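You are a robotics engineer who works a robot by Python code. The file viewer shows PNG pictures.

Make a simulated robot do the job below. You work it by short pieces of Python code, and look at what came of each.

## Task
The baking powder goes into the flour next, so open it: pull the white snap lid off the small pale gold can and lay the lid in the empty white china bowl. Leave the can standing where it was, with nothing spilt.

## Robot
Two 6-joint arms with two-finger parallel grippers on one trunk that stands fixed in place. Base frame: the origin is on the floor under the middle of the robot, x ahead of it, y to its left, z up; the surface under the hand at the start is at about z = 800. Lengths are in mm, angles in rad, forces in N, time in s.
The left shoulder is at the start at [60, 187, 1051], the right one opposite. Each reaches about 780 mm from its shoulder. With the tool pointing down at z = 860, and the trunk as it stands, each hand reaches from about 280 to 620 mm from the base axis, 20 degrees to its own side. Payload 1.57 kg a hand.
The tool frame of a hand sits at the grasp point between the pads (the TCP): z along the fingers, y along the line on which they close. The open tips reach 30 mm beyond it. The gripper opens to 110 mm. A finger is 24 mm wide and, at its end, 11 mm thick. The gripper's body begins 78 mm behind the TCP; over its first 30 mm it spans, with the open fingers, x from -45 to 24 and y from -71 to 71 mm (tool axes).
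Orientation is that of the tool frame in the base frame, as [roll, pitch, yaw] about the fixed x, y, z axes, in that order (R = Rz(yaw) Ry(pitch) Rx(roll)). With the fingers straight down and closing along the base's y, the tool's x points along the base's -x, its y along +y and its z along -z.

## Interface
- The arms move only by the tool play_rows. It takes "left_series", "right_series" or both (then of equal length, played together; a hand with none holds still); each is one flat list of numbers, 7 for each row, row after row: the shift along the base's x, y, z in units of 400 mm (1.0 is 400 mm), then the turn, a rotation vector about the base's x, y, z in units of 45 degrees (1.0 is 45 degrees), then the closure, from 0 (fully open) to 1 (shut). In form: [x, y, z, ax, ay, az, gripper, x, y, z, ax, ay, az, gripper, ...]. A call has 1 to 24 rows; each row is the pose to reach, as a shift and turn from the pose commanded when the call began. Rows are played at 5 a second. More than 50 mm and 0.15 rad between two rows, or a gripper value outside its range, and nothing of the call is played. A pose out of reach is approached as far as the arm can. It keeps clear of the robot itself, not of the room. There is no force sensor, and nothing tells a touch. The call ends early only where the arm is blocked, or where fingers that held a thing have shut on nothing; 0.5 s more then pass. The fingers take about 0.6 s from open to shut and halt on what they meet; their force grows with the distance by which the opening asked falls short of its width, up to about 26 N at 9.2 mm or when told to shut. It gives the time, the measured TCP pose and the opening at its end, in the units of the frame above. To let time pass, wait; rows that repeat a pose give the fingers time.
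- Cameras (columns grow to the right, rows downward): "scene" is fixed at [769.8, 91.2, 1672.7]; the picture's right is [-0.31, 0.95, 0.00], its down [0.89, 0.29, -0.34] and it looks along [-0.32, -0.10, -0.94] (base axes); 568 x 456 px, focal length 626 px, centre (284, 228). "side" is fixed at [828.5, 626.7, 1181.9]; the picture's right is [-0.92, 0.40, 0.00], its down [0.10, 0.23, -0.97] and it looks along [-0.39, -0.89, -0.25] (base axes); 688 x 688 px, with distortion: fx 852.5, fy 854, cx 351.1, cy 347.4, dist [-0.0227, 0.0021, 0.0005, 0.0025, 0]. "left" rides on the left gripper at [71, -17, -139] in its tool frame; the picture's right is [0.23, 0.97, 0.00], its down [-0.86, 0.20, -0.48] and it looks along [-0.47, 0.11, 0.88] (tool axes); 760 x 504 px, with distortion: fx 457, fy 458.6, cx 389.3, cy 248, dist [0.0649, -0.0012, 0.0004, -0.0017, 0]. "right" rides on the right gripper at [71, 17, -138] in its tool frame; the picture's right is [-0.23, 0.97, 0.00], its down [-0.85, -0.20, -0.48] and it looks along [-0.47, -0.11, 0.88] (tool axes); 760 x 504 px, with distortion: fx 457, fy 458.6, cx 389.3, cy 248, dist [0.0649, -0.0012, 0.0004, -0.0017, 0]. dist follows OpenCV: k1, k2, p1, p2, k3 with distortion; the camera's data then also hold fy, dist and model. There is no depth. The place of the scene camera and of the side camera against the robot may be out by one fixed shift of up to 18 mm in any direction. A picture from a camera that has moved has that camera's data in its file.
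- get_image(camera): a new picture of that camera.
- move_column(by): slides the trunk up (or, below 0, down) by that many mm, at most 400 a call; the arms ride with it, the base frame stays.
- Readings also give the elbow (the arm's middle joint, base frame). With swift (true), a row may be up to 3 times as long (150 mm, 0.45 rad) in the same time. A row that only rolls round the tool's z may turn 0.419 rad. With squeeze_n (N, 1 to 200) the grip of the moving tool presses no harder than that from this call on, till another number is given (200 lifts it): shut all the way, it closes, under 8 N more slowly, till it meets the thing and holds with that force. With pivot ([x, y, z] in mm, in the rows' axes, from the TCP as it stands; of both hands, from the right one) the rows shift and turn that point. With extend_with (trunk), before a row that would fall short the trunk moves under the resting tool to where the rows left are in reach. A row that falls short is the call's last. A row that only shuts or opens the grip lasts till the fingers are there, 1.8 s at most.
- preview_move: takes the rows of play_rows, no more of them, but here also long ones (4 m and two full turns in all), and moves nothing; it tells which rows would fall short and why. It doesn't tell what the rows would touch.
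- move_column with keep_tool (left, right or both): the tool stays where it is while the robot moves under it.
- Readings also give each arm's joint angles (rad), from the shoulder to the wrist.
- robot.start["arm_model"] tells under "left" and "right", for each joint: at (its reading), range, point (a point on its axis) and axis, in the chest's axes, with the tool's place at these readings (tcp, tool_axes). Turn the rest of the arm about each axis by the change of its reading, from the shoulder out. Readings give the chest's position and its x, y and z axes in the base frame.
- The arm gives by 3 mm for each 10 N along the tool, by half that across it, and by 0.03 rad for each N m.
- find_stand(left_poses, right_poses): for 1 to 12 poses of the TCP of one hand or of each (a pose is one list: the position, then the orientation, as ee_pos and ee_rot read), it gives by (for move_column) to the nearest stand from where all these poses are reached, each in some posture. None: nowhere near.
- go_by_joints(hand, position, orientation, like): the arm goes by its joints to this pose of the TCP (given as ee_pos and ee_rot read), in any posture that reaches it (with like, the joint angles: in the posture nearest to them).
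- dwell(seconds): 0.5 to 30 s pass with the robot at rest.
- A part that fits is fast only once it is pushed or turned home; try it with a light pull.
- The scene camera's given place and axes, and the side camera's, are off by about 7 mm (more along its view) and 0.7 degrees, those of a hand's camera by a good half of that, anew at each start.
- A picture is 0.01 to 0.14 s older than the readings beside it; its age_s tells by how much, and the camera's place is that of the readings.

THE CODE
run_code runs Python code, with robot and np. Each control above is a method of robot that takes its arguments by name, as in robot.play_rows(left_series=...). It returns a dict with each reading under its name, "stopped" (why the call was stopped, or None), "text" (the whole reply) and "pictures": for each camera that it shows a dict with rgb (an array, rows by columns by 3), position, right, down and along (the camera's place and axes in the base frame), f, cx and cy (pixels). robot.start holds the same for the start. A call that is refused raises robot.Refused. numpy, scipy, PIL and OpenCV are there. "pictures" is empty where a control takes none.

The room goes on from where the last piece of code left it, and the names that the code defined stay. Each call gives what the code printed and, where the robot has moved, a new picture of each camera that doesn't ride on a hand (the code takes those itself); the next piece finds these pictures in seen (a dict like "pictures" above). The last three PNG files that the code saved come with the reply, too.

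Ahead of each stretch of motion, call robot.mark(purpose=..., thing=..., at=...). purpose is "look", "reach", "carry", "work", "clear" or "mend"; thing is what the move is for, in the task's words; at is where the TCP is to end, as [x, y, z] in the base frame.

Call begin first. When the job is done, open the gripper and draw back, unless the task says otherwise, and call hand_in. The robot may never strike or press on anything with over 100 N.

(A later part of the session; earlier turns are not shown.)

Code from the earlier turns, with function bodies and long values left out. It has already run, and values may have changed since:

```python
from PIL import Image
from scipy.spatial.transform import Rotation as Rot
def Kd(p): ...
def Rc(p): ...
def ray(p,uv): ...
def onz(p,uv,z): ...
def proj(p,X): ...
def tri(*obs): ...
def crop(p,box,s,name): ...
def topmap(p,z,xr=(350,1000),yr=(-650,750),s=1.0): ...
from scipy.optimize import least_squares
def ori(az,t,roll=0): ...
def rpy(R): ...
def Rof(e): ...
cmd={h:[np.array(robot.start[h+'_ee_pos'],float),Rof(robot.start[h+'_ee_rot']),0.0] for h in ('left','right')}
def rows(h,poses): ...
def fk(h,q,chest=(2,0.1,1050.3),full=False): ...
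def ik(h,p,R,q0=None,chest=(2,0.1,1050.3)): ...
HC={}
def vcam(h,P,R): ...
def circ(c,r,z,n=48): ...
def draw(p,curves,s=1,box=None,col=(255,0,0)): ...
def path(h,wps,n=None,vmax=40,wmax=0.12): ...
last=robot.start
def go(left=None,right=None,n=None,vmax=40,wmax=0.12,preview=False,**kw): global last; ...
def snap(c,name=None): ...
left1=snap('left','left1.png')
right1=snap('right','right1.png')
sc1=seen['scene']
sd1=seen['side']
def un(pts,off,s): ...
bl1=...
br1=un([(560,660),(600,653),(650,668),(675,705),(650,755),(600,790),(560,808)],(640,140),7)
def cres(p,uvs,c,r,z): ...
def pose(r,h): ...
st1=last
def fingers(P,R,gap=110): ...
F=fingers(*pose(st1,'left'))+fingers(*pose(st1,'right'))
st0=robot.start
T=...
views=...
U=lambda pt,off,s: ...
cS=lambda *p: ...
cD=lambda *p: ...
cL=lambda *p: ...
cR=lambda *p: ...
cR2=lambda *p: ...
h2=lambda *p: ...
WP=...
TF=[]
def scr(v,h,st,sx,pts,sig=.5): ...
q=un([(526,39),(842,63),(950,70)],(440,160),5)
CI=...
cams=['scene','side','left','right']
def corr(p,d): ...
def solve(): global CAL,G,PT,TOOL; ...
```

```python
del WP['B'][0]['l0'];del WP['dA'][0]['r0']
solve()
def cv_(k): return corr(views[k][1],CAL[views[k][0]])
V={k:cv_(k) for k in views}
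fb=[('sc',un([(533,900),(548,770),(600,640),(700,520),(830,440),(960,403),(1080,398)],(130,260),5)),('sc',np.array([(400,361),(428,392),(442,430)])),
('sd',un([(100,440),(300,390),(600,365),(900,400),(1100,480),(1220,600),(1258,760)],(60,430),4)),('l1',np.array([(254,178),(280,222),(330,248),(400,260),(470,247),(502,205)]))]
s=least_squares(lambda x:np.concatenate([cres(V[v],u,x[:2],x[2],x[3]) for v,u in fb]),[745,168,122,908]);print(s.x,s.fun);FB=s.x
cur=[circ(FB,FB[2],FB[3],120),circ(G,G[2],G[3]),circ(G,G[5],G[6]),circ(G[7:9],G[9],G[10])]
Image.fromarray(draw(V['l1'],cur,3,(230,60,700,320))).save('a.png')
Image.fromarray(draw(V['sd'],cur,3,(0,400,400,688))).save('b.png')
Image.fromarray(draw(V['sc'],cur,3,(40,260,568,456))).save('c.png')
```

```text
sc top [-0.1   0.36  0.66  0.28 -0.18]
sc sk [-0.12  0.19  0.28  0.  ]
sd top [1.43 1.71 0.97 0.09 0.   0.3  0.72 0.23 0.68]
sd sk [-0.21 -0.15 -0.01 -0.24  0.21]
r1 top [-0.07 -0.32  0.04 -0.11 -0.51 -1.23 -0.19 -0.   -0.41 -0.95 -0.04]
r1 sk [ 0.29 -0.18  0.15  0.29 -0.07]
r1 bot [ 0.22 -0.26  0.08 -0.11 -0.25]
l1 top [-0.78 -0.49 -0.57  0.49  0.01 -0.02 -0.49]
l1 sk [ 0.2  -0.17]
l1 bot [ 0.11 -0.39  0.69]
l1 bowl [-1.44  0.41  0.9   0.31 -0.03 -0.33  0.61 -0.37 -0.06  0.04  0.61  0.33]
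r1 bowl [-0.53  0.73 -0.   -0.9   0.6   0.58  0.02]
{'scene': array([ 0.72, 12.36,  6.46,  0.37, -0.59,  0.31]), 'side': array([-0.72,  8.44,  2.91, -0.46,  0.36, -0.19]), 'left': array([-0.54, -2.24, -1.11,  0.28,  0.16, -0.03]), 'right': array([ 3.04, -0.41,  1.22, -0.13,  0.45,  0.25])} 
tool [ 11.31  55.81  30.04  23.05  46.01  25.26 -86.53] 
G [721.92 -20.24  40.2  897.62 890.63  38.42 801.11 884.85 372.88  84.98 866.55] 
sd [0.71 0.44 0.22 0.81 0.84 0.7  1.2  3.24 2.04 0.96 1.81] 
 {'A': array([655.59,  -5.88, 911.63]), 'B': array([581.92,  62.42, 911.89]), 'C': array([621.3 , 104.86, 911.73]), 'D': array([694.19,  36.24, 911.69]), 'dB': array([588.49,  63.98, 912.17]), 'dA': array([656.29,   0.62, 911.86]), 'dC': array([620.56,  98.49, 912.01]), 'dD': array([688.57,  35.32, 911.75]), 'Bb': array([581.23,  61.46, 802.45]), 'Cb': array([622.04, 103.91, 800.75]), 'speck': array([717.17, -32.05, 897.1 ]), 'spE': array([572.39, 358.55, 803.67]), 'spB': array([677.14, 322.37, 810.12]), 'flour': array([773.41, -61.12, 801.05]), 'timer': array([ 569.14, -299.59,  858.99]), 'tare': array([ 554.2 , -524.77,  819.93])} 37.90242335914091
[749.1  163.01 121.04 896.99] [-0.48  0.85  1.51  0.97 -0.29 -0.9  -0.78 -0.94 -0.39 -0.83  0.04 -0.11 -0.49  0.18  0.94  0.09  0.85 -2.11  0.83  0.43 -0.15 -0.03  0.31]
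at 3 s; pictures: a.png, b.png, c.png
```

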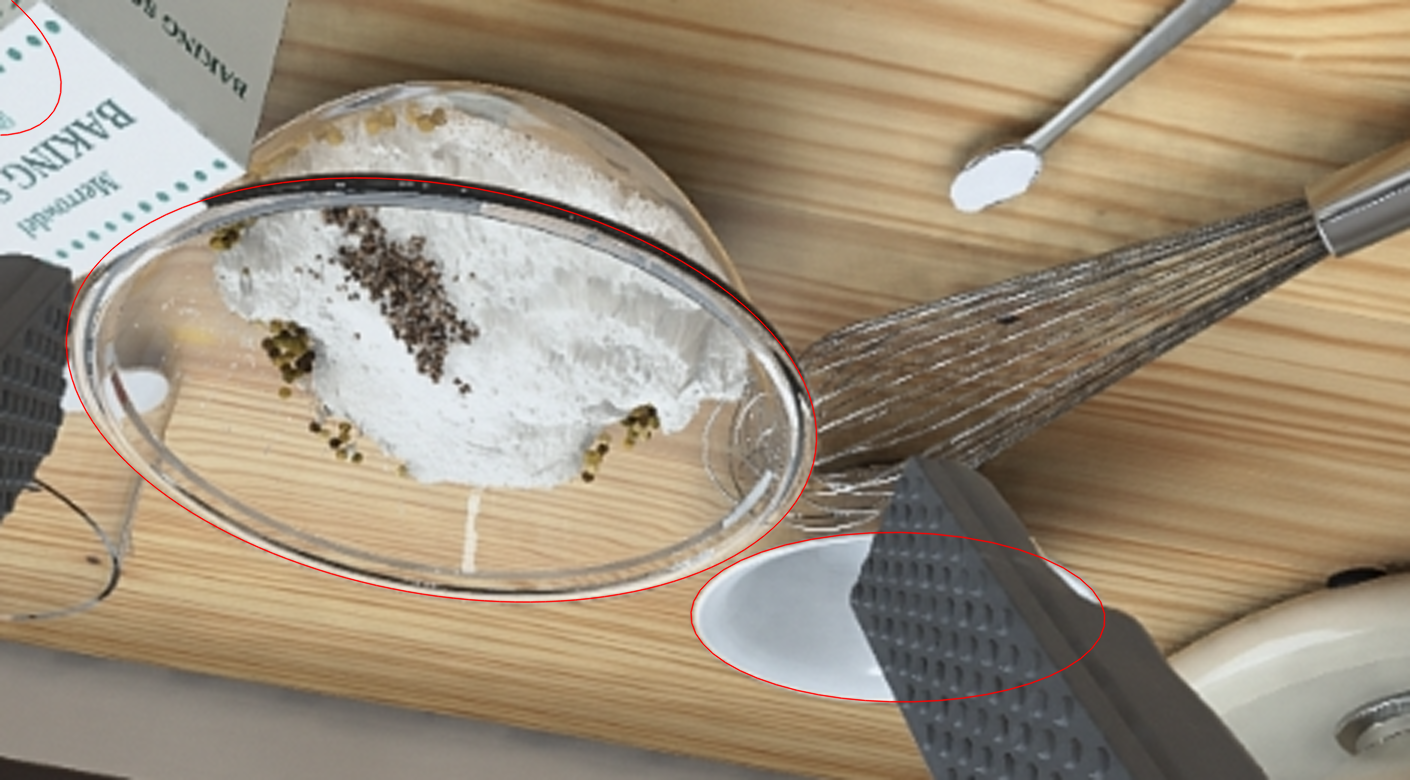

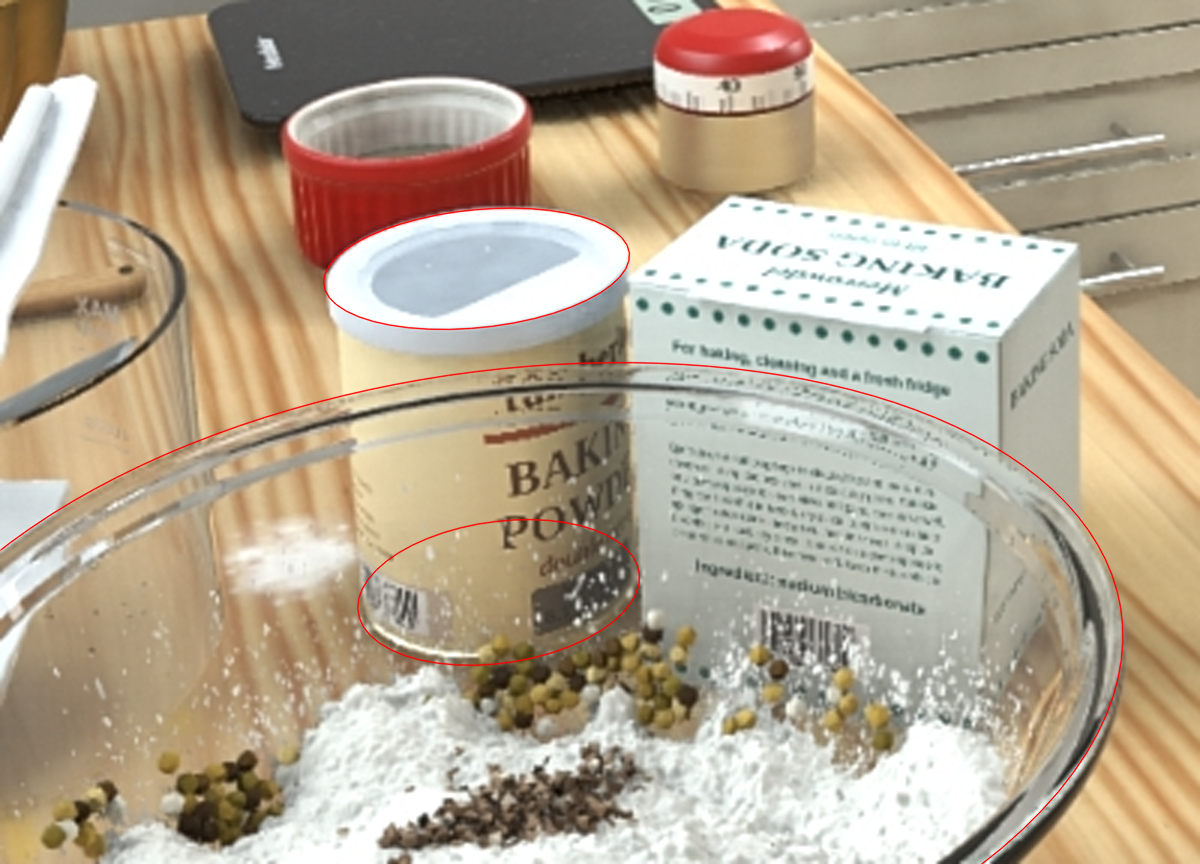

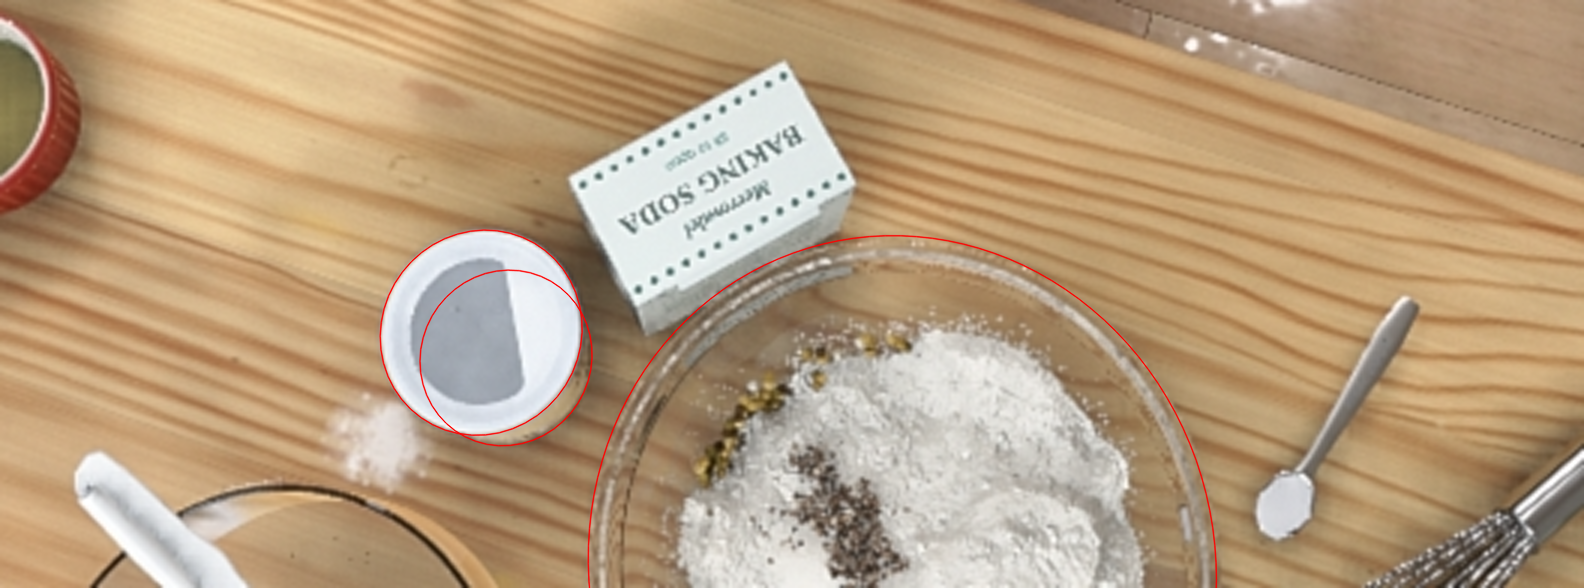

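```python
jg=[('sc',un([(100,578),(200,500),(290,484),(380,505),(450,570)],(40,260),3)),('sd',un([(70,201),(150,228),(187,280),(150,352),(50,402)],(0,400),3)),('r1',np.array([(334,292),(380,310),(440,302),(482,272)]))]
s=least_squares(lambda x:np.concatenate([cres(V[v],u,x[:2],x[2],x[3]) for v,u in jg]),[875,-45,80,920]);print(s.x,s.fun);JG=s.x
SP=tri((V['sc'],U((90,465),(40,260),3)),(V['sd'],U((65,80),(0,400),3)),(V['l1'],(76,210)));print('spatula end',SP)
def boxpts(lo,hi,st=3):
    ax=[np.linspace(a,b,max(2,int(abs(b-a)/st)+1)) for a,b in zip(lo,hi)]
    P=np.stack(np.meshgrid(*ax,indexing='ij'),-1);m=np.zeros(P.shape[:3],bool)
    m[[0,-1]]=1;m[:,[0,-1]]=1;m[:,:,[0,-1]]=1;return P[m]
def handpts(h,gap):
    g=gap/2;P=[]
    for sg in (1,-1):
        P+=[boxpts((-12,sg*g,0),(12,sg*(g+11),30),2),boxpts((-13,sg*g,-90),(13,sg*(g+15.5),0))]
    P+=[boxpts((-24,-59,-122),(24,59,-78),5),boxpts((-45,-18,-122),(-24,18,-84),5)]
    c,r,d,a=HC[h];P.append(c+boxpts((-15,-15,-28),(15,15,3),5)@np.array([r,d,a]))
    for z in range(-280,-120,10): P.append(circ((0,0),42,z,24))
    return np.vstack(P)
def sd_cyl(P,c,r,z1):
    a=np.hypot(P[:,0]-c[0],P[:,1]-c[1])-r;b=P[:,2]-z1
    return np.hypot(np.maximum(a,0),np.maximum(b,0))+np.minimum(np.maximum(a,b),0)
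def sd_box(P):
    c=np.mean([PT[k] for k in 'ABCD'],0);u=(PT['D']-PT['A']+PT['C']-PT['B'])[:2]/2;w=np.linalg.norm(u);u=u/w;v=np.array([-u[1],u[0]]);l=abs((PT['B']-PT['A']+PT['C']-PT['D'])[:2]@v)/2
    q=np.c_[abs((P[:,:2]-c[:2])@u)-w/2,abs((P[:,:2]-c[:2])@v)-l/2,P[:,2]-c[2]]
    return np.linalg.norm(np.maximum(q,0),axis=1)+np.minimum(q.max(1),0)
def clear(h,p,R,gap):
    P=handpts(h,gap)@R.T+p
    d=dict(box=sd_box(P),flour=sd_cyl(P,FB,FB[2],901),jug=sd_cyl(P,JG,JG[2],JG[3]),spat=np.linalg.norm(P-SP[0],axis=1)-15,can=sd_cyl(P,G,37.8,G[3]),lid=np.where(P[:,2]>G[4],sd_cyl(P,G,G[2],G[3]),99),table=P[:,2]-801,ram=sd_cyl(P,(695,-285),48,855),timer=sd_cyl(P,(569,-300),33,862))
    return {k:round(float(v.min()),1) for k,v in d.items()}
from scipy.spatial import cKDTree
def hh(pl,Rl,gl,pr,Rr_,gr): return cKDTree(handpts('left',gl)@Rl.T+pl).query(handpts('right',gr)@Rr_.T+pr)[0].min()
CH=(2,0.1,990.)
for az in (48,52,55,58):
  for e in (14,20):
    R=ori(az,64);p=np.r_[G[:2],836]-e*R[:,2];print('R',az,e,clear('right',p,R,85),ik('right',p,R,chest=CH))
RR=ori(54,64);pR=np.r_[G[:2],836]-18*RR[:,2]
for az in (-18,-28,-38):
  for t in (42,48,55):
    R=ori(az,t);p=np.r_[G[:2],894]-R@[3,0,22];print('L',az,t,clear('left',p,R,92),round(hh(p,R,92,pR,RR,75),1),ik('left',p,R,chest=CH)[0])
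```

```text
[883.03 -42.7   87.67 900.32] [-0.54  0.43 -0.23 -0.3  -2.45  0.24  0.08  0.51  2.37 -1.13  0.03 -0.19  0.96  0.45]
spatula end (array([ 817.42, -137.18,  925.96]), [np.float64(1.4393935085738034), np.float64(1.246808731728436), np.float64(0.3084568592433958)])
R 48 14 {'box': 0.7, 'flour': 22.3, 'jug': 20.5, 'spat': 91.5, 'can': 4.7, 'lid': 32.0, 'table': 17.2, 'ram': 82.1, 'timer': 72.5} (array([ 0.01,  1.21,  0.  ,  0.95,  1.52,  0.74, -1.96]), np.float64(1.7439412043701558e-11))
R 48 20 {'box': 0.7, 'flour': 27.4, 'jug': 24.2, 'spat': 93.0, 'can': 4.7, 'lid': 37.5, 'table': 19.8, 'ram': 79.5, 'timer': 72.3} (array([ 0.02,  1.19,  0.  ,  0.99,  1.53,  0.75, -1.98]), np.float64(9.182567533315043e-12))
R 52 14 {'box': 1.3, 'flour': 25.4, 'jug': 19.3, 'spat': 85.4, 'can': 4.7, 'lid': 32.0, 'table': 17.2, 'ram': 78.4, 'timer': 65.9} (array([ 0.03,  1.28,  0.  ,  0.8 ,  1.4 ,  0.83, -1.85]), np.float64(7.246068351479074e-12))
R 52 20 {'box': 1.8, 'flour': 30.7, 'jug': 22.5, 'spat': 86.9, 'can': 4.7, 'lid': 37.5, 'table': 19.8, 'ram': 75.3, 'timer': 65.8} (array([ 0.04,  1.25,  0.  ,  0.84,  1.41,  0.83, -1.88]), np.float64(6.376504419520105e-13))
R 55 14 {'box': 2.0, 'flour': 27.9, 'jug': 18.6, 'spat': 81.0, 'can': 4.7, 'lid': 32.0, 'table': 17.2, 'ram': 72.9, 'timer': 62.9} (array([ 0.04,  1.35,  0.  ,  0.64,  1.31,  0.9 , -1.76]), np.float64(1.1510463576834955e-13))
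R 55 20 {'box': 2.7, 'flour': 33.2, 'jug': 21.5, 'spat': 82.1, 'can': 4.7, 'lid': 37.5, 'table': 19.8, 'ram': 72.9, 'timer': 62.8} (array([ 0.05,  1.32,  0.  ,  0.69,  1.32,  0.9 , -1.79]), np.float64(3.599904781280076e-11))
R 58 14 {'box': 2.4, 'flour': 30.5, 'jug': 18.2, 'spat': 76.6, 'can': 4.7, 'lid': 32.0, 'table': 17.2, 'ram': 66.1, 'timer': 61.2} (array([ 0.05,  1.53,  0.  ,  0.25,  1.16,  1.03, -1.55]), np.float64(0.17125646330095984))
R 58 20 {'box': 3.4, 'flour': 35.9, 'jug': 20.7, 'spat': 77.4, 'can': 4.7, 'lid': 37.5, 'table': 19.8, 'ram': 66.2, 'timer': 61.0} (array([ 0.06,  1.44,  0.  ,  0.44,  1.22,  1.  , -1.66]), np.float64(6.808513566860067e-13))
L -18 42 {'box': 10.5, 'flour': 2.7, 'jug': 57.1, 'spat': 101.6, 'can': 8.2, 'lid': 5.8, 'table': 81.0, 'ram': 164.6, 'timer': 225.4} 1.8 [-0.3   1.06  0.    0.69  0.01  0.67 -0.02]
L -18 48 {'box': 6.1, 'flour': 0.5, 'jug': 57.6, 'spat': 101.7, 'can': 8.2, 'lid': 5.8, 'table': 81.0, 'ram': 164.7, 'timer': 224.8} 2.1 [-0.3   0.95  0.    0.98  0.03  0.38 -0.03]
L -18 55 {'box': 0.6, 'flour': 0.2, 'jug': 58.4, 'spat': 102.0, 'can': 8.2, 'lid': 5.8, 'table': 81.0, 'ram': 164.6, 'timer': 224.2} 1.8 [-0.3   0.89  0.    1.2   0.13  0.09 -0.13]
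L -28 42 {'box': 18.1, 'flour': 2.7, 'jug': 48.6, 'spat': 110.9, 'can': 8.2, 'lid': 5.8, 'table': 81.0, 'ram': 164.9, 'timer': 228.8} 7.4 [-0.24  1.09  0.    0.61  0.25  0.74 -0.37]
L -28 48 {'box': 13.9, 'flour': 0.3, 'jug': 49.1, 'spat': 111.0, 'can': 8.2, 'lid': 5.8, 'table': 81.0, 'ram': 165.6, 'timer': 228.4} 7.5 [-0.23  0.97  0.    0.93  0.44  0.45 -0.57]
L -28 55 {'box': 9.8, 'flour': -1.7, 'jug': 50.0, 'spat': 111.4, 'can': 8.2, 'lid': 5.8, 'table': 81.0, 'ram': 166.4, 'timer': 228.0} 7.4 [-0.22  0.91  0.    1.16  1.04  0.25 -1.18]
L -38 42 {'box': 27.0, 'flour': 2.7, 'jug': 39.0, 'spat': 119.3, 'can': 8.2, 'lid': 5.8, 'table': 81.0, 'ram': 167.4, 'timer': 229.8} 10.9 [-0.19  1.27  0.    0.25  0.38  0.98 -0.58]
L -38 48 {'box': 23.3, 'flour': 0.3, 'jug': 39.5, 'spat': 119.5, 'can': 8.2, 'lid': 5.8, 'table': 81.0, 'ram': 168.1, 'timer': 230.1} 10.7 [-0.17  1.05  0.    0.78  0.63  0.64 -0.87]
L -38 55 {'box': 8.9, 'flour': -0.9, 'jug': 40.3, 'spat': 119.9, 'can': 8.2, 'lid': 5.8, 'table': 81.0, 'ram': 169.1, 'timer': 230.2} 10.9 [-0.15  0.98  0.    1.03  1.06  0.48 -1.32]
at 3 s; pictures: none, as the robot has not moved
```

```python
RR=ori(55,64);pR=np.r_[G[:2],835]-19*RR[:,2]
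for az in (-36,-42,-48):
  for t in (46,50):
    R=ori(az,t);p=np.r_[G[:2],894]-R@[5,0,22];print('L',az,t,clear('left',p,R,89),round(hh(p,R,89,pR,RR,75),1),ik('left',p,R,chest=CH),ik('left',p+[0,0,35],R,chest=CH)[0][3])
B=G[7:9]
for az in (6,13,19):
  for t in (60,64,68):
    for off in (74,66):
      R=ori(az,t,180);lc=np.r_[B-off*np.array([np.cos(np.radians(az)),np.sin(np.radians(az))]),884];p=lc-R@[5,0,22]
      sg=1 if az<13 else -1
      print(az,t,off,p,*ik('left',p,R,q0=[.2,1.3,0,.5,.3*sg,.4,2.8*sg],chest=CH),robot.find_stand(left_poses=[list(map(float,np.r_[p,rpy(R)]))])['text'])
```

```text
L -36 46 {'box': 23.0, 'flour': 2.9, 'jug': 40.0, 'spat': 116.0, 'can': 6.7, 'lid': 4.3, 'table': 82.4, 'ram': 168.0, 'timer': 231.5} 13.0 (array([-0.19,  1.07,  0.  ,  0.7 ,  0.51,  0.68, -0.72]), np.float64(3.422785235731393e-13)) 0.5632549258693783
L -36 50 {'box': 19.2, 'flour': 1.5, 'jug': 40.6, 'spat': 116.3, 'can': 6.7, 'lid': 4.3, 'table': 82.5, 'ram': 168.6, 'timer': 231.6} 13.1 (array([-0.18,  1.01,  0.  ,  0.89,  0.7 ,  0.54, -0.93]), np.float64(2.40935939560577e-13)) 0.8064515244301121
L -42 46 {'box': 23.0, 'flour': 4.2, 'jug': 34.8, 'spat': 120.8, 'can': 6.7, 'lid': 4.3, 'table': 82.4, 'ram': 170.0, 'timer': 231.1} 14.0 (array([-0.16,  1.16,  0.  ,  0.51,  0.55,  0.84, -0.82]), np.float64(1.3284998229695774e-11)) 0.24852641352490304
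L -42 50 {'box': 19.7, 'flour': 3.1, 'jug': 35.3, 'spat': 121.1, 'can': 6.7, 'lid': 4.3, 'table': 82.5, 'ram': 170.7, 'timer': 231.4} 14.0 (array([-0.14,  1.07,  0.  ,  0.75,  0.74,  0.68, -1.03]), np.float64(2.581698869071437e-12)) 0.6476841030864138
L -48 46 {'box': 18.2, 'flour': 6.5, 'jug': 30.0, 'spat': 125.6, 'can': 6.7, 'lid': 4.3, 'table': 82.4, 'ram': 172.7, 'timer': 230.9} 15.3 (array([-0.13,  1.29,  0.  ,  0.25,  0.58,  1.  , -0.87]), np.float64(4.805119659966027)) 0.24853376595879115
L -48 50 {'box': 14.8, 'flour': 5.0, 'jug': 30.5, 'spat': 125.9, 'can': 6.7, 'lid': 4.3, 'table': 82.5, 'ram': 173.4, 'timer': 231.3} 15.6 (array([-0.11,  1.19,  0.  ,  0.5 ,  0.73,  0.87, -1.04]), np.float64(2.6999488760935136e-13)) 0.2485564832878783
6 60 74 [789.82 362.89 890.67] [0.29 1.42 0.   0.25 0.36 0.46 2.73] 1.2689190678902977 by: None
6 60 66 [797.77 363.73 890.67] [0.28 1.42 0.   0.25 0.36 0.43 2.73] 7.841501338228235 by: None
6 64 74 [789.41 362.85 889.15] [0.29 1.29 0.   0.57 0.79 0.23 2.28] 4.017174032710101e-12 by: None
6 64 66 [797.36 363.68 889.15] [0.29 1.45 0.   0.25 0.46 0.37 2.63] 0.6503000403324897 by: None
6 68 74 [789.1  362.82 887.61] [0.29 1.26 0.   0.71 1.62 0.17 1.45] 1.5746656018587993e-12 by: None
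6 68 66 [797.06 363.65 887.61] [0.29 1.34 0.   0.55 1.17 0.19 1.91] 7.943405626029519e-13 by: None
13 60 74 [791.74 351.38 890.67] [ 0.21  1.31  0.    0.49 -0.13  0.3  -3.  ] 4.748443517369746 by: None
13 60 66 [799.54 353.18 890.67] [ 0.2   1.38  0.    0.34 -0.13  0.36 -3.  ] 8.092363748538055 by: None
13 64 74 [791.34 351.29 889.15] [ 0.22  1.26  0.    0.65 -0.14  0.12 -3.  ] 1.0654685627073932 by: None
13 64 66 [799.13 353.09 889.15] [ 0.21  1.34  0.    0.48 -0.13  0.2  -3.  ] 2.8429300880285275 by: None
13 68 74 [791.04 351.22 887.61] [ 0.22  1.24  0.    0.75 -0.14 -0.04 -3.  ] 1.9508622043763242 by: None
13 68 66 [798.84 353.02 887.61] [ 0.22  1.3   0.    0.63 -0.29  0.03 -2.85] 1.0354951675609243e-12 by: None
19 60 74 [794.5  341.77 890.67] [ 0.16  1.42  0.    0.25 -0.34  0.46 -2.75] 1.0081690826725074 by: None
19 60 66 [802.06 344.37 890.67] [ 0.16  1.42  0.    0.25 -0.34  0.43 -2.75] 7.59566807123437 by: None
19 64 74 [794.11 341.64 889.15] [ 0.16  1.29  0.    0.58 -0.78  0.22 -2.3 ] 1.8068880352039948e-13 by: None
19 64 66 [801.67 344.24 889.15] [ 0.16  1.45  0.    0.25 -0.44  0.37 -2.65] 0.37742046718012934 by: None
19 68 74 [793.82 341.54 887.61] [ 0.15  1.26  0.    0.71 -1.64  0.17 -1.43] 4.3184891069618283e-13 by: None
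19 68 66 [801.38 344.14 887.61] [ 0.16  1.33  0.    0.56 -1.17  0.18 -1.91] 1.8042372530240419e-12 by: None
at 3 s; pictures: scene, side
```

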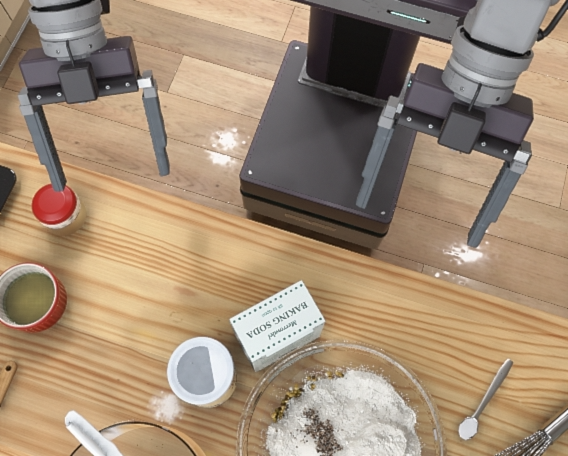

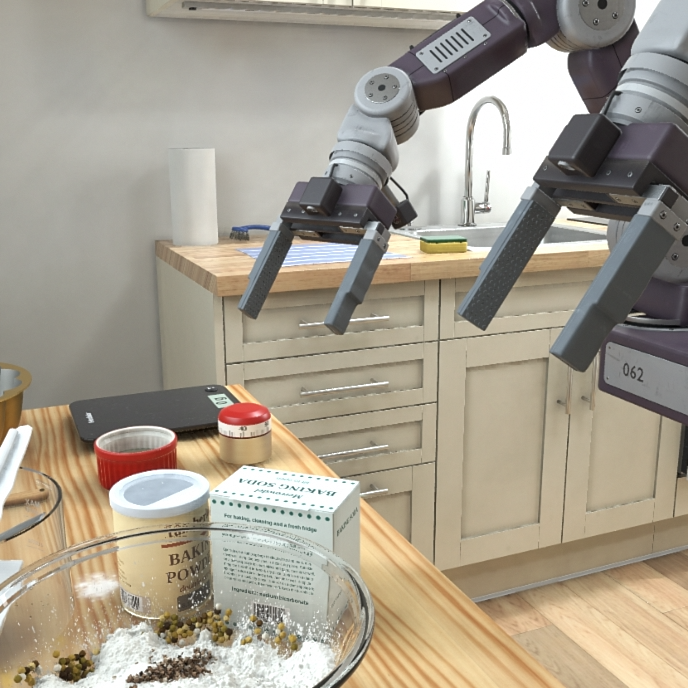

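```python
dz=np.array([0,0,60.])
def prev(h,wps):
    r=robot.preview_move(**{h+'_series':rows(h,wps)});return r['text']
RL=ori(-40,49);pL=np.r_[G[:2],894]-RL@[5,0,22]
print('right',prev('right',[(pR-80*RR[:,2]+dz,RR,.2),(pR+dz,RR,.2)]))
print(robot.find_stand(right_poses=[list(map(float,np.r_[pR,rpy(RR)]))])['text'],robot.find_stand(left_poses=[list(map(float,np.r_[pL,rpy(RL)]))])['text'])
base=[(pL-50*RL[:,2]+[0,0,20]+dz,RL,.2),(pL+dz,RL,.2),(pL+[0,0,30]+dz,RL,.2)]
print('left',prev('left',base))
for az,sg in ((6,1),(19,-1)):
  for t,off in ((60,74),(64,74),(68,74),(68,66),(72,66),(76,60)):
      R=ori(az,t,180);lc=np.r_[B-off*np.array([np.cos(np.radians(az)),np.sin(np.radians(az))]),884];p=lc-R@[5,0,22]
      w=base+[(np.array([700,100,990.])+dz,ori(-20,52,sg*50),.2),(np.array([710,220,990.])+dz,ori(-2,54,sg*120),.2),(np.array([740,335,950.])+dz,ori(az,58,sg*180),.2),(p+dz,R,.2)]
      print(az,t,off,prev('left',w))
```

```text
right every row is in reach
by: None by: None
left every row is in reach
6 60 74 left hand would fall short: row 6, 7 (row 6: joint 6 at its end (1 is at the shoulder); short by 55.0 mm and 0.436 rad; another posture of the arm reaches the last pose; with extend_with the robot looks for a place from which the rows are in reach)
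6 64 74 left hand would fall short: row 6, 7 (row 6: joint 6 at its end (1 is at the shoulder); short by 55.0 mm and 0.436 rad; another posture of the arm reaches the last pose; with extend_with the robot looks for a place from which the rows are in reach)
6 68 74 left hand would fall short: row 6, 7 (row 6: joint 6 at its end (1 is at the shoulder); short by 55.0 mm and 0.436 rad; another posture of the arm reaches the last pose; with extend_with the robot looks for a place from which the rows are in reach)
6 68 66 left hand would fall short: row 6, 7 (row 6: joint 6 at its end (1 is at the shoulder); short by 55.0 mm and 0.436 rad; another posture of the arm reaches the last pose; with extend_with the robot looks for a place from which the rows are in reach)
6 72 66 left hand would fall short: row 6, 7 (row 6: joint 6 at its end (1 is at the shoulder); short by 55.0 mm and 0.436 rad; another posture of the arm reaches the last pose; with extend_with the robot looks for a place from which the rows are in reach)
6 76 60 left hand would fall short: row 6, 7 (row 6: joint 6 at its end (1 is at the shoulder); short by 55.0 mm and 0.436 rad; another posture of the arm reaches the last pose; with extend_with the robot looks for a place from which the rows are in reach)
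19 60 74 left hand would fall short: row 6 (row 6: the arm is stretched; short by 91.0 mm and 3.595 rad; another posture of the arm reaches the last pose; with extend_with the robot looks for a place from which the rows are in reach)
19 64 74 left hand would fall short: row 6 (row 6: the arm is stretched; short by 91.0 mm and 3.595 rad; another posture of the arm reaches the last pose; with extend_with the robot looks for a place from which the rows are in reach)
19 68 74 left hand would fall short: row 6 (row 6: the arm is stretched; short by 91.0 mm and 3.595 rad; another posture of the arm reaches the last pose; with extend_with the robot looks for a place from which the rows are in reach)
19 68 66 left hand would fall short: row 6 (row 6: the arm is stretched; short by 91.0 mm and 3.595 rad; another posture of the arm reaches the last pose; with extend_with the robot looks for a place from which the rows are in reach)
19 72 66 left hand would fall short: row 6 (row 6: the arm is stretched; short by 91.0 mm and 3.595 rad; another posture of the arm reaches the last pose; with extend_with the robot looks for a place from which the rows are in reach)
19 76 60 left hand would fall short: row 6 (row 6: the arm is stretched; short by 91.0 mm and 3.595 rad; another posture of the arm reaches the last pose; with extend_with the robot looks for a place from which the rows are in reach)
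at 3 s; pictures: scene, side
```

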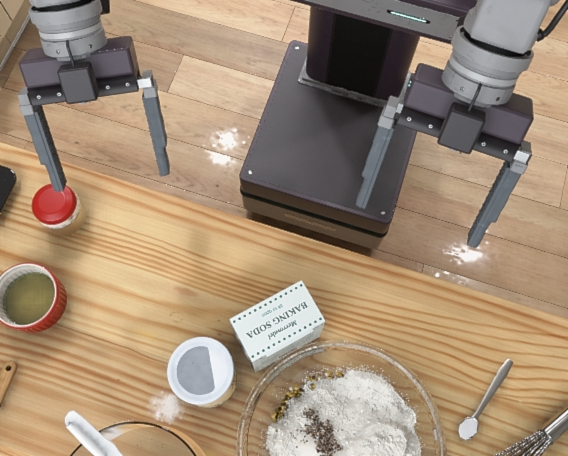

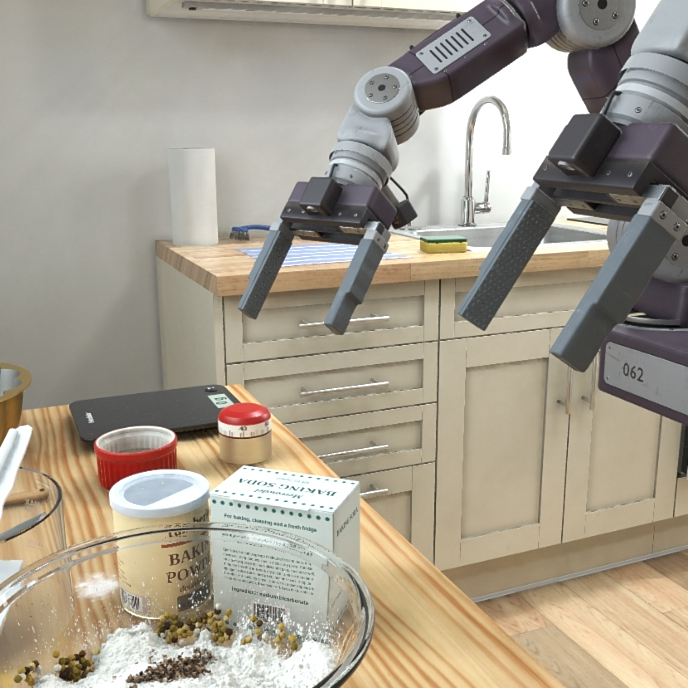

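```python
qa=ik('left',pL+[0,0,30],RL,chest=CH)[0];print(qa)
for az,sg in ((6,1),(0,1),(19,-1)):
  for t,off in ((62,74),(65,74),(68,66),(74,60)):
      R=ori(az,t,180);lc=np.r_[B-off*np.array([np.cos(np.radians(az)),np.sin(np.radians(az))]),878];p=lc-R@[5,0,22]
      qb,e=ik('left',p,R,q0=[.2,1.3,0,.5,.3*sg,.4,2.8*sg],chest=CH)
      w=list(base)
      for u in np.linspace(0,1,13)[1:]:
          P,Rq=fk('left',qa+(qb-qa)*u,CH);w.append((P+dz,Rq,.2))
      print(az,t,off,qb,round(e,1),prev('left',w))
```

```text
[-0.16  1.05  0.    0.67  0.61  0.74 -0.85]
6 62 74 [0.29 1.34 0.   0.46 0.56 0.31 2.52] 0.0 left hand would fall short: row 15 (row 15: the arm is stretched; short by 30.0 mm and 5.637 rad; another posture of the arm reaches the last pose; with extend_with the robot looks for a place from which the rows are in reach)
6 65 74 [0.29 1.29 0.   0.61 1.01 0.2  2.06] 0.0 left hand would fall short: row 15 (row 15: the arm is stretched; short by 33.0 mm and 5.515 rad; another posture of the arm reaches the last pose; with extend_with the robot looks for a place from which the rows are in reach)
6 68 66 [0.29 1.35 0.   0.55 1.21 0.18 1.87] 0.0 left hand would fall short: row 15 (row 15: the arm is stretched; short by 36.0 mm and 5.637 rad; another posture of the arm reaches the last pose; with extend_with the robot looks for a place from which the rows are in reach)
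6 74 60 [0.29 1.39 0.   0.57 2.09 0.21 0.99] 0.0 left hand would fall short: row 15 (row 15: the arm is stretched; short by 40.0 mm and 5.637 rad; another posture of the arm reaches the last pose; with extend_with the robot looks for a place from which the rows are in reach)
0 62 74 [0.34 1.45 0.   0.25 0.69 0.48 2.35] 4.5 left hand would fall short: row 15 (row 15: the arm is stretched; short by 33.0 mm and 5.899 rad; another posture of the arm reaches the last pose; with extend_with the robot looks for a place from which the rows are in reach)
0 65 74 [0.35 1.44 0.   0.31 0.86 0.42 2.18] 0.0 left hand would fall short: row 15 (row 15: the arm is stretched; short by 35.0 mm and 5.899 rad; another posture of the arm reaches the last pose; with extend_with the robot looks for a place from which the rows are in reach)
0 68 66 [0.35 1.49 0.   0.25 0.95 0.39 2.09] 2.2 left hand would fall short: row 15 (row 15: the arm is stretched; short by 34.0 mm and 5.899 rad; another posture of the arm reaches the last pose; with extend_with the robot looks for a place from which the rows are in reach)
0 74 60 [0.35 1.54 0.   0.25 1.34 0.34 1.71] 1.5 left hand would fall short: row 15 (row 15: the arm is stretched; short by 38.0 mm and 5.917 rad; another posture of the arm reaches the last pose; with extend_with the robot looks for a place from which the rows are in reach)
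19 62 74 [ 0.16  1.34  0.    0.47 -0.55  0.3  -2.53] 0.0 every row is in reach
19 65 74 [ 0.16  1.29  0.    0.62 -1.    0.19 -2.07] 0.0 every row is in reach
19 68 66 [ 0.16  1.34  0.    0.56 -1.22  0.17 -1.86] 0.0 every row is in reach
19 74 60 [ 0.16  1.38  0.    0.58 -2.13  0.2  -0.95] 0.0 every row is in reach
at 3 s; pictures: scene, side
```

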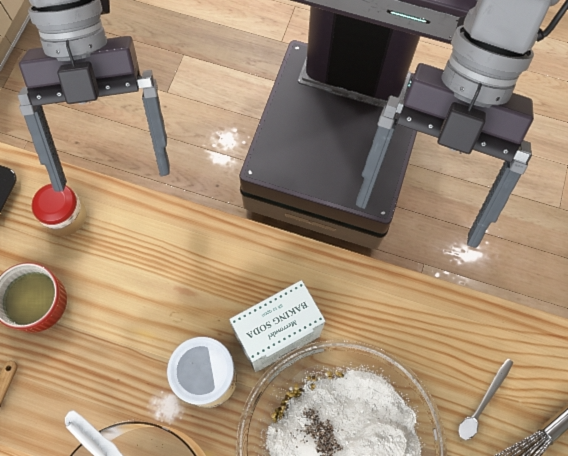

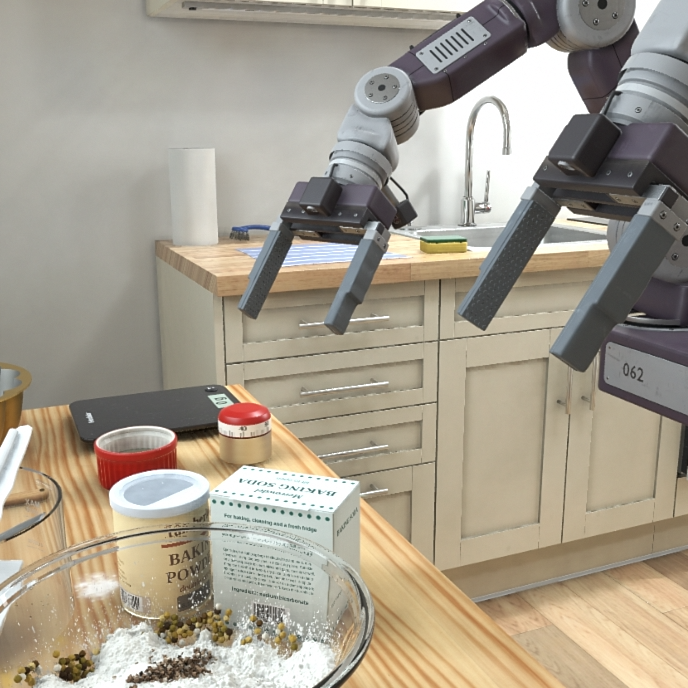

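```python
def rows(h,poses):
    p0,Rr,_=cmd[h];out=[];pv=np.zeros(3)
    for p,R,g in poses:
        v=Rot.from_matrix(R@Rr.T).as_rotvec();a=np.linalg.norm(v)
        if a>1e-6:
            v2=v/a*(a-2*np.pi)
            if np.linalg.norm(v2-pv)<np.linalg.norm(v-pv): v=v2
        pv=v;out+=list((np.array(p)-p0)/400)+list(v/(np.pi/4))+[float(g)]
    return [float(x) for x in out]
def clear(h,p,R,gap):
    P=handpts(h,gap)@R.T+p
    d=dict(box=sd_box(P),flour=sd_cyl(P,FB,FB[2]-4,895.5)-4,jug=sd_cyl(P,JG,JG[2],JG[3]),spat=np.linalg.norm(P-SP[0],axis=1)-15,can=sd_cyl(P,G,37.8,G[3]),lid=np.where(P[:,2]>G[4],sd_cyl(P,G,G[2],G[3]),99),table=P[:,2]-801,ram=sd_cyl(P,(695,-285),48,855),timer=sd_cyl(P,(569,-300),33,862))
    return {k:round(float(v.min()),1) for k,v in d.items()}
def pclear(h,ps):
    cs=[clear(h,p,R,110*(1-g)) for p,R,g in ps];return {k:min(c[k] for c in cs) for k in cs[0]}
gp=lambda gap:1-gap/110
RL=ori(-42,50);LOFF=np.array([1,0,23.]);pL=np.r_[G[:2],894]-RL@LOFF
print(clear('left',pL,RL,88),hh(pL,RL,88,pR,RR,75),ik('left',pL+[0,0,30],RL,chest=CH))
sv={h:list(cmd[h]) for h in cmd}
for h in cmd: cmd[h][0]=cmd[h][0]-dz
WL=[(pL-110*RL[:,2]+[0,0,5],ori(-34,47),gp(92)),(pL-50*RL[:,2]+[0,0,8],RL,gp(88))]
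WR=[(pR-100*RR[:,2],ori(50,59),gp(90)),(pR-55*RR[:,2],RR,gp(84))]
n=max(path('left',WL),path('right',WR));a=path('left',WL,n);b=path('right',WR,n)
print(n,pclear('left',a),pclear('right',b),min(hh(x[0],x[1],110*(1-x[2]),y[0],y[1],110*(1-y[2])) for x,y in zip(a,b)))
for h,ps in (('left',a),('right',b)):
    q=last[h+'_joint angles']
    for p,R,g in ps: q,e=ik(h,p,R,q,CH);print(h,p,q,round(e,2))
cmd=sv
```

```text
{'box': 16.2, 'flour': 2.6, 'jug': 38.6, 'spat': 124.7, 'can': 6.2, 'lid': 3.8, 'table': 80.1, 'ram': 172.5, 'timer': 232.2} 15.043718858962192 (array([-0.14,  1.03,  0.  ,  0.72,  0.69,  0.74, -0.96]), np.float64(1.7915969768910995e-12))
9 {'box': 22.1, 'flour': 21.7, 'jug': 85.3, 'spat': 160.6, 'can': 32.0, 'lid': 30.5, 'table': 120.2, 'ram': 211.6, 'timer': 252.6} {'box': 12.6, 'flour': 81.2, 'jug': 54.3, 'spat': 86.2, 'can': 16.4, 'lid': 54.4, 'table': 42.5, 'ram': 57.3, 'timer': 34.2} 42.71836240439568
left [ 516.03  152.9  1004.82] [-0.06  0.13  0.    1.85  0.06  0.54 -0.08] 0.0
left [ 537.56  136.39 1003.96] [-0.07  0.2   0.    1.78  0.14  0.52 -0.2 ] 0.0
left [ 562.23  117.12 1002.  ] [-0.08  0.28  0.    1.7   0.26  0.5  -0.36] 0.0
left [587.94  96.56 998.7 ] [-0.09  0.37  0.    1.6   0.4   0.5  -0.55] 0.0
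left [612.98  76.03 994.07] [-0.09  0.47  0.    1.49  0.53  0.52 -0.73] 0.0
left [635.98  56.67 988.4 ] [-0.09  0.57  0.    1.36  0.64  0.56 -0.89] 0.0
left [655.71  39.61 980.13] [-0.09  0.67  0.    1.23  0.72  0.61 -1.  ] 0.0
left [670.68  26.13 963.5 ] [-0.09  0.77  0.    1.14  0.79  0.64 -1.1 ] 0.0
left [680.84  16.74 949.69] [-0.1   0.85  0.    1.06  0.84  0.66 -1.17] 0.0
right [ 552.93 -185.55  945.2 ] [ 0.21  0.39  0.    1.77  0.85  0.61 -1.36] 0.0
right [ 570.25 -177.98  938.1 ] [ 0.22  0.46  0.    1.72  0.96  0.63 -1.49] 0.0
right [ 590.01 -167.05  929.02] [ 0.21  0.54  0.    1.65  1.07  0.67 -1.63] 0.0
right [ 610.52 -153.05  918.42] [ 0.21  0.64  0.    1.57  1.18  0.71 -1.75] 0.0
right [ 630.39 -136.91  906.94] [ 0.2   0.75  0.    1.47  1.26  0.76 -1.86] 0.0
right [ 648.57 -120.02  895.37] [ 0.18  0.86  0.    1.35  1.32  0.82 -1.93] 0.0
right [ 664.18 -103.83  884.54] [ 0.17  0.96  0.    1.23  1.36  0.87 -1.97] 0.0
right [675.91 -87.46 874.74] [ 0.15  1.06  0.    1.11  1.38  0.92 -1.98] 0.0
right [683.77 -74.73 867.44] [ 0.13  1.13  0.    1.01  1.39  0.95 -1.97] 0.0
at 3 s; pictures: none, as the robot has not moved
```

```python
robot.mark(purpose='reach',thing='small pale gold can and its white snap lid',at=[float(x) for x in WR[-1][0]])
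r=robot.move_column(by=-60);print(r['text'])
for h in cmd:
    cmd[h][0]=cmd[h][0]-dz;print(h,np.array(r[h+'_ee_pos'])-cmd[h][0])
assert all(np.linalg.norm(np.array(r[h+'_ee_pos'])-cmd[h][0])<5 for h in cmd)
st2=go(WL,WR,n=10)
left2=snap('left','left2.png');right2=snap('right','right2.png')
```

```text
clock: 4.2
left_ee_pos: [498.6, 164.7, 1006.0]
left_ee_rot: [3.14, 0.615, 3.089]
left_finger_gap: 110.0
left_joint angles: [-0.049, 0.072, 0.0, 1.904, -0.002, 0.552, -0.002]
left_elbow: [115.5, 183.6, 1274.7]
right_ee_pos: [537.2, -190.0, 952.4]
right_ee_rot: [3.141, 0.664, -2.661]
right_finger_gap: 110.0
right_joint angles: [0.204, 0.321, 0.0, 1.822, 0.771, 0.595, -1.25]
right_elbow: [180.5, -211.8, 1251.4]
trunk travel left (down, up): [-519.0, 471.0]
chest position: [1.3, -0.1, 990.7]
chest axes: [[1.0, 0.0, -0.0009], [0.0, 1.0, 0.0002], [0.0009, -0.0002, 1.0]]
left [-1.4 -0.3  1. ]
right [-2.8  0.   2.4]
clock: 7.0
left_ee_pos: [679.4, 15.9, 949.7]
left_ee_rot: [-3.141, 0.873, 2.41]
left_finger_gap: 88.0
left_joint angles: [-0.098, 0.826, 0.0, 1.08, 0.846, 0.651, -1.173]
left_elbow: [292.0, 164.9, 1159.1]
right_ee_pos: [683.7, -72.6, 870.1]
right_ee_rot: [-3.137, 1.118, -2.175]
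right_finger_gap: 83.9
right_joint angles: [0.131, 1.117, 0.0, 1.031, 1.398, 0.946, -1.984]
right_elbow: [329.3, -222.9, 1086.8]
left joints allow a turn about the tool's z of: [1.745, -4.189]
right joints allow a turn about the tool's z of: [4.887, -1.047]
trunk travel left (down, up): [-519.0, 471.0]
chest position: [1.2, -0.5, 991.2]
chest axes: [[1.0, 0.0, -0.0022], [0.0, 1.0, 0.0002], [0.0022, -0.0002, 1.0]] 
stopped: None
left err [-1.44 -0.84  0.01] [-0.03  0.    0.06]
right err [-0.07  2.13  2.66] [-0.02 -0.13  0.15]
at 7 s; pictures: scene, side, left2.png, right2.png
```

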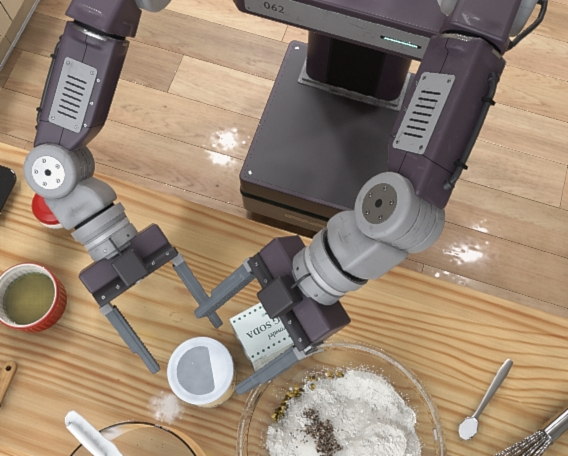

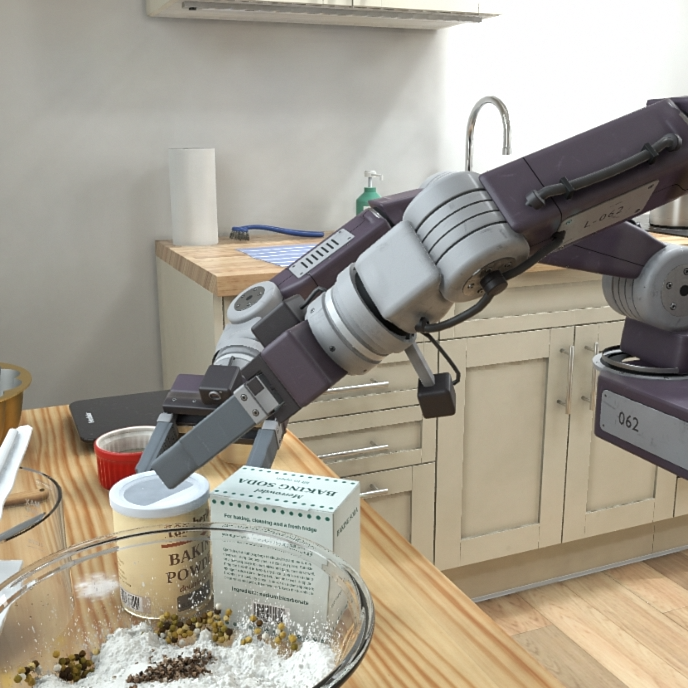

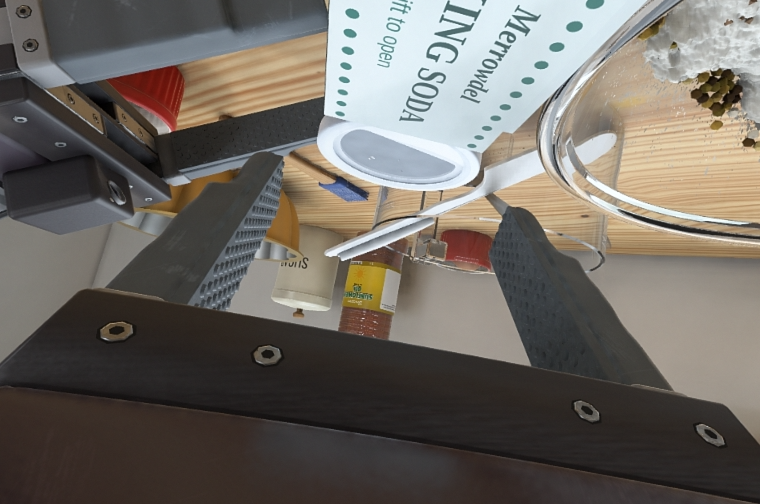

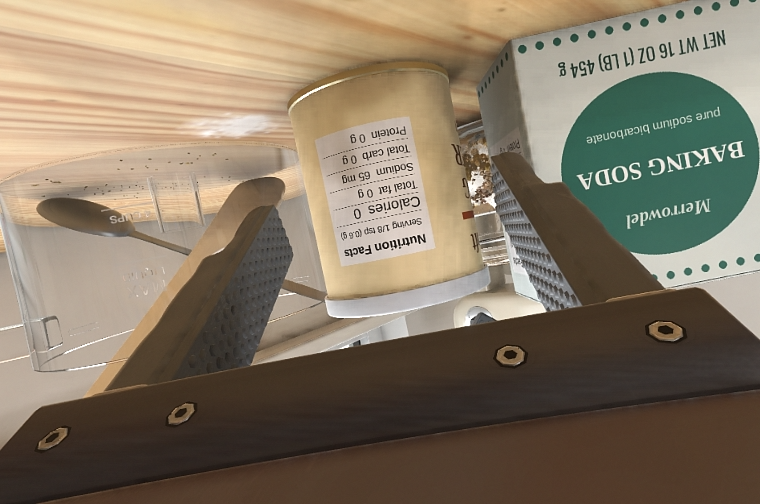

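```python
sc2=seen['scene'];sd2=seen['side']
def boxcur():
    T=np.array([PT[k] for k in 'ABCDA']);Bm=T.copy();Bm[:,2]=801
    return [T,Bm]+[np.linspace(a,b,8) for a,b in zip(T[:4],Bm[:4])]
can=[circ(G,G[2],G[3]),circ(G,G[2],G[4]),circ(G,G[5],G[6])]
l2=corr(left2,CAL['left']);r2=corr(right2,CAL['right'])
Image.fromarray(draw(r2,can+boxcur()+fingers(*pose(st2,'right'),84),4,(230,20,580,340))).save('a.png')
Image.fromarray(draw(l2,can[:2]+[np.linspace(PT['A'],PT['D'],8),circ(FB,FB[2],FB[3],120)[70:115]],4,(250,60,620,280))).save('b.png')
Image.fromarray(draw(corr(sc2,CAL['scene']),can[:1]+boxcur()[:2]+fingers(*pose(st2,'right'),84)+fingers(*pose(st2,'left'),88),5,(70,220,360,420))).save('c.png')
for h,p in (('left',left2),('right',right2)):
    P,R=pose(st2,h);print(P+R@HC[h][0]-p['position'], fk(h,st2[h+'_joint angles'],st2['chest position'])[0]-P)
```

```text
[-1.5  -0.16 -0.12] [-2.09 -0.46  5.04]
[1.53 1.72 0.39] [-2.8  -1.22  2.46]
at 7 s; pictures: a.png, b.png, c.png
```

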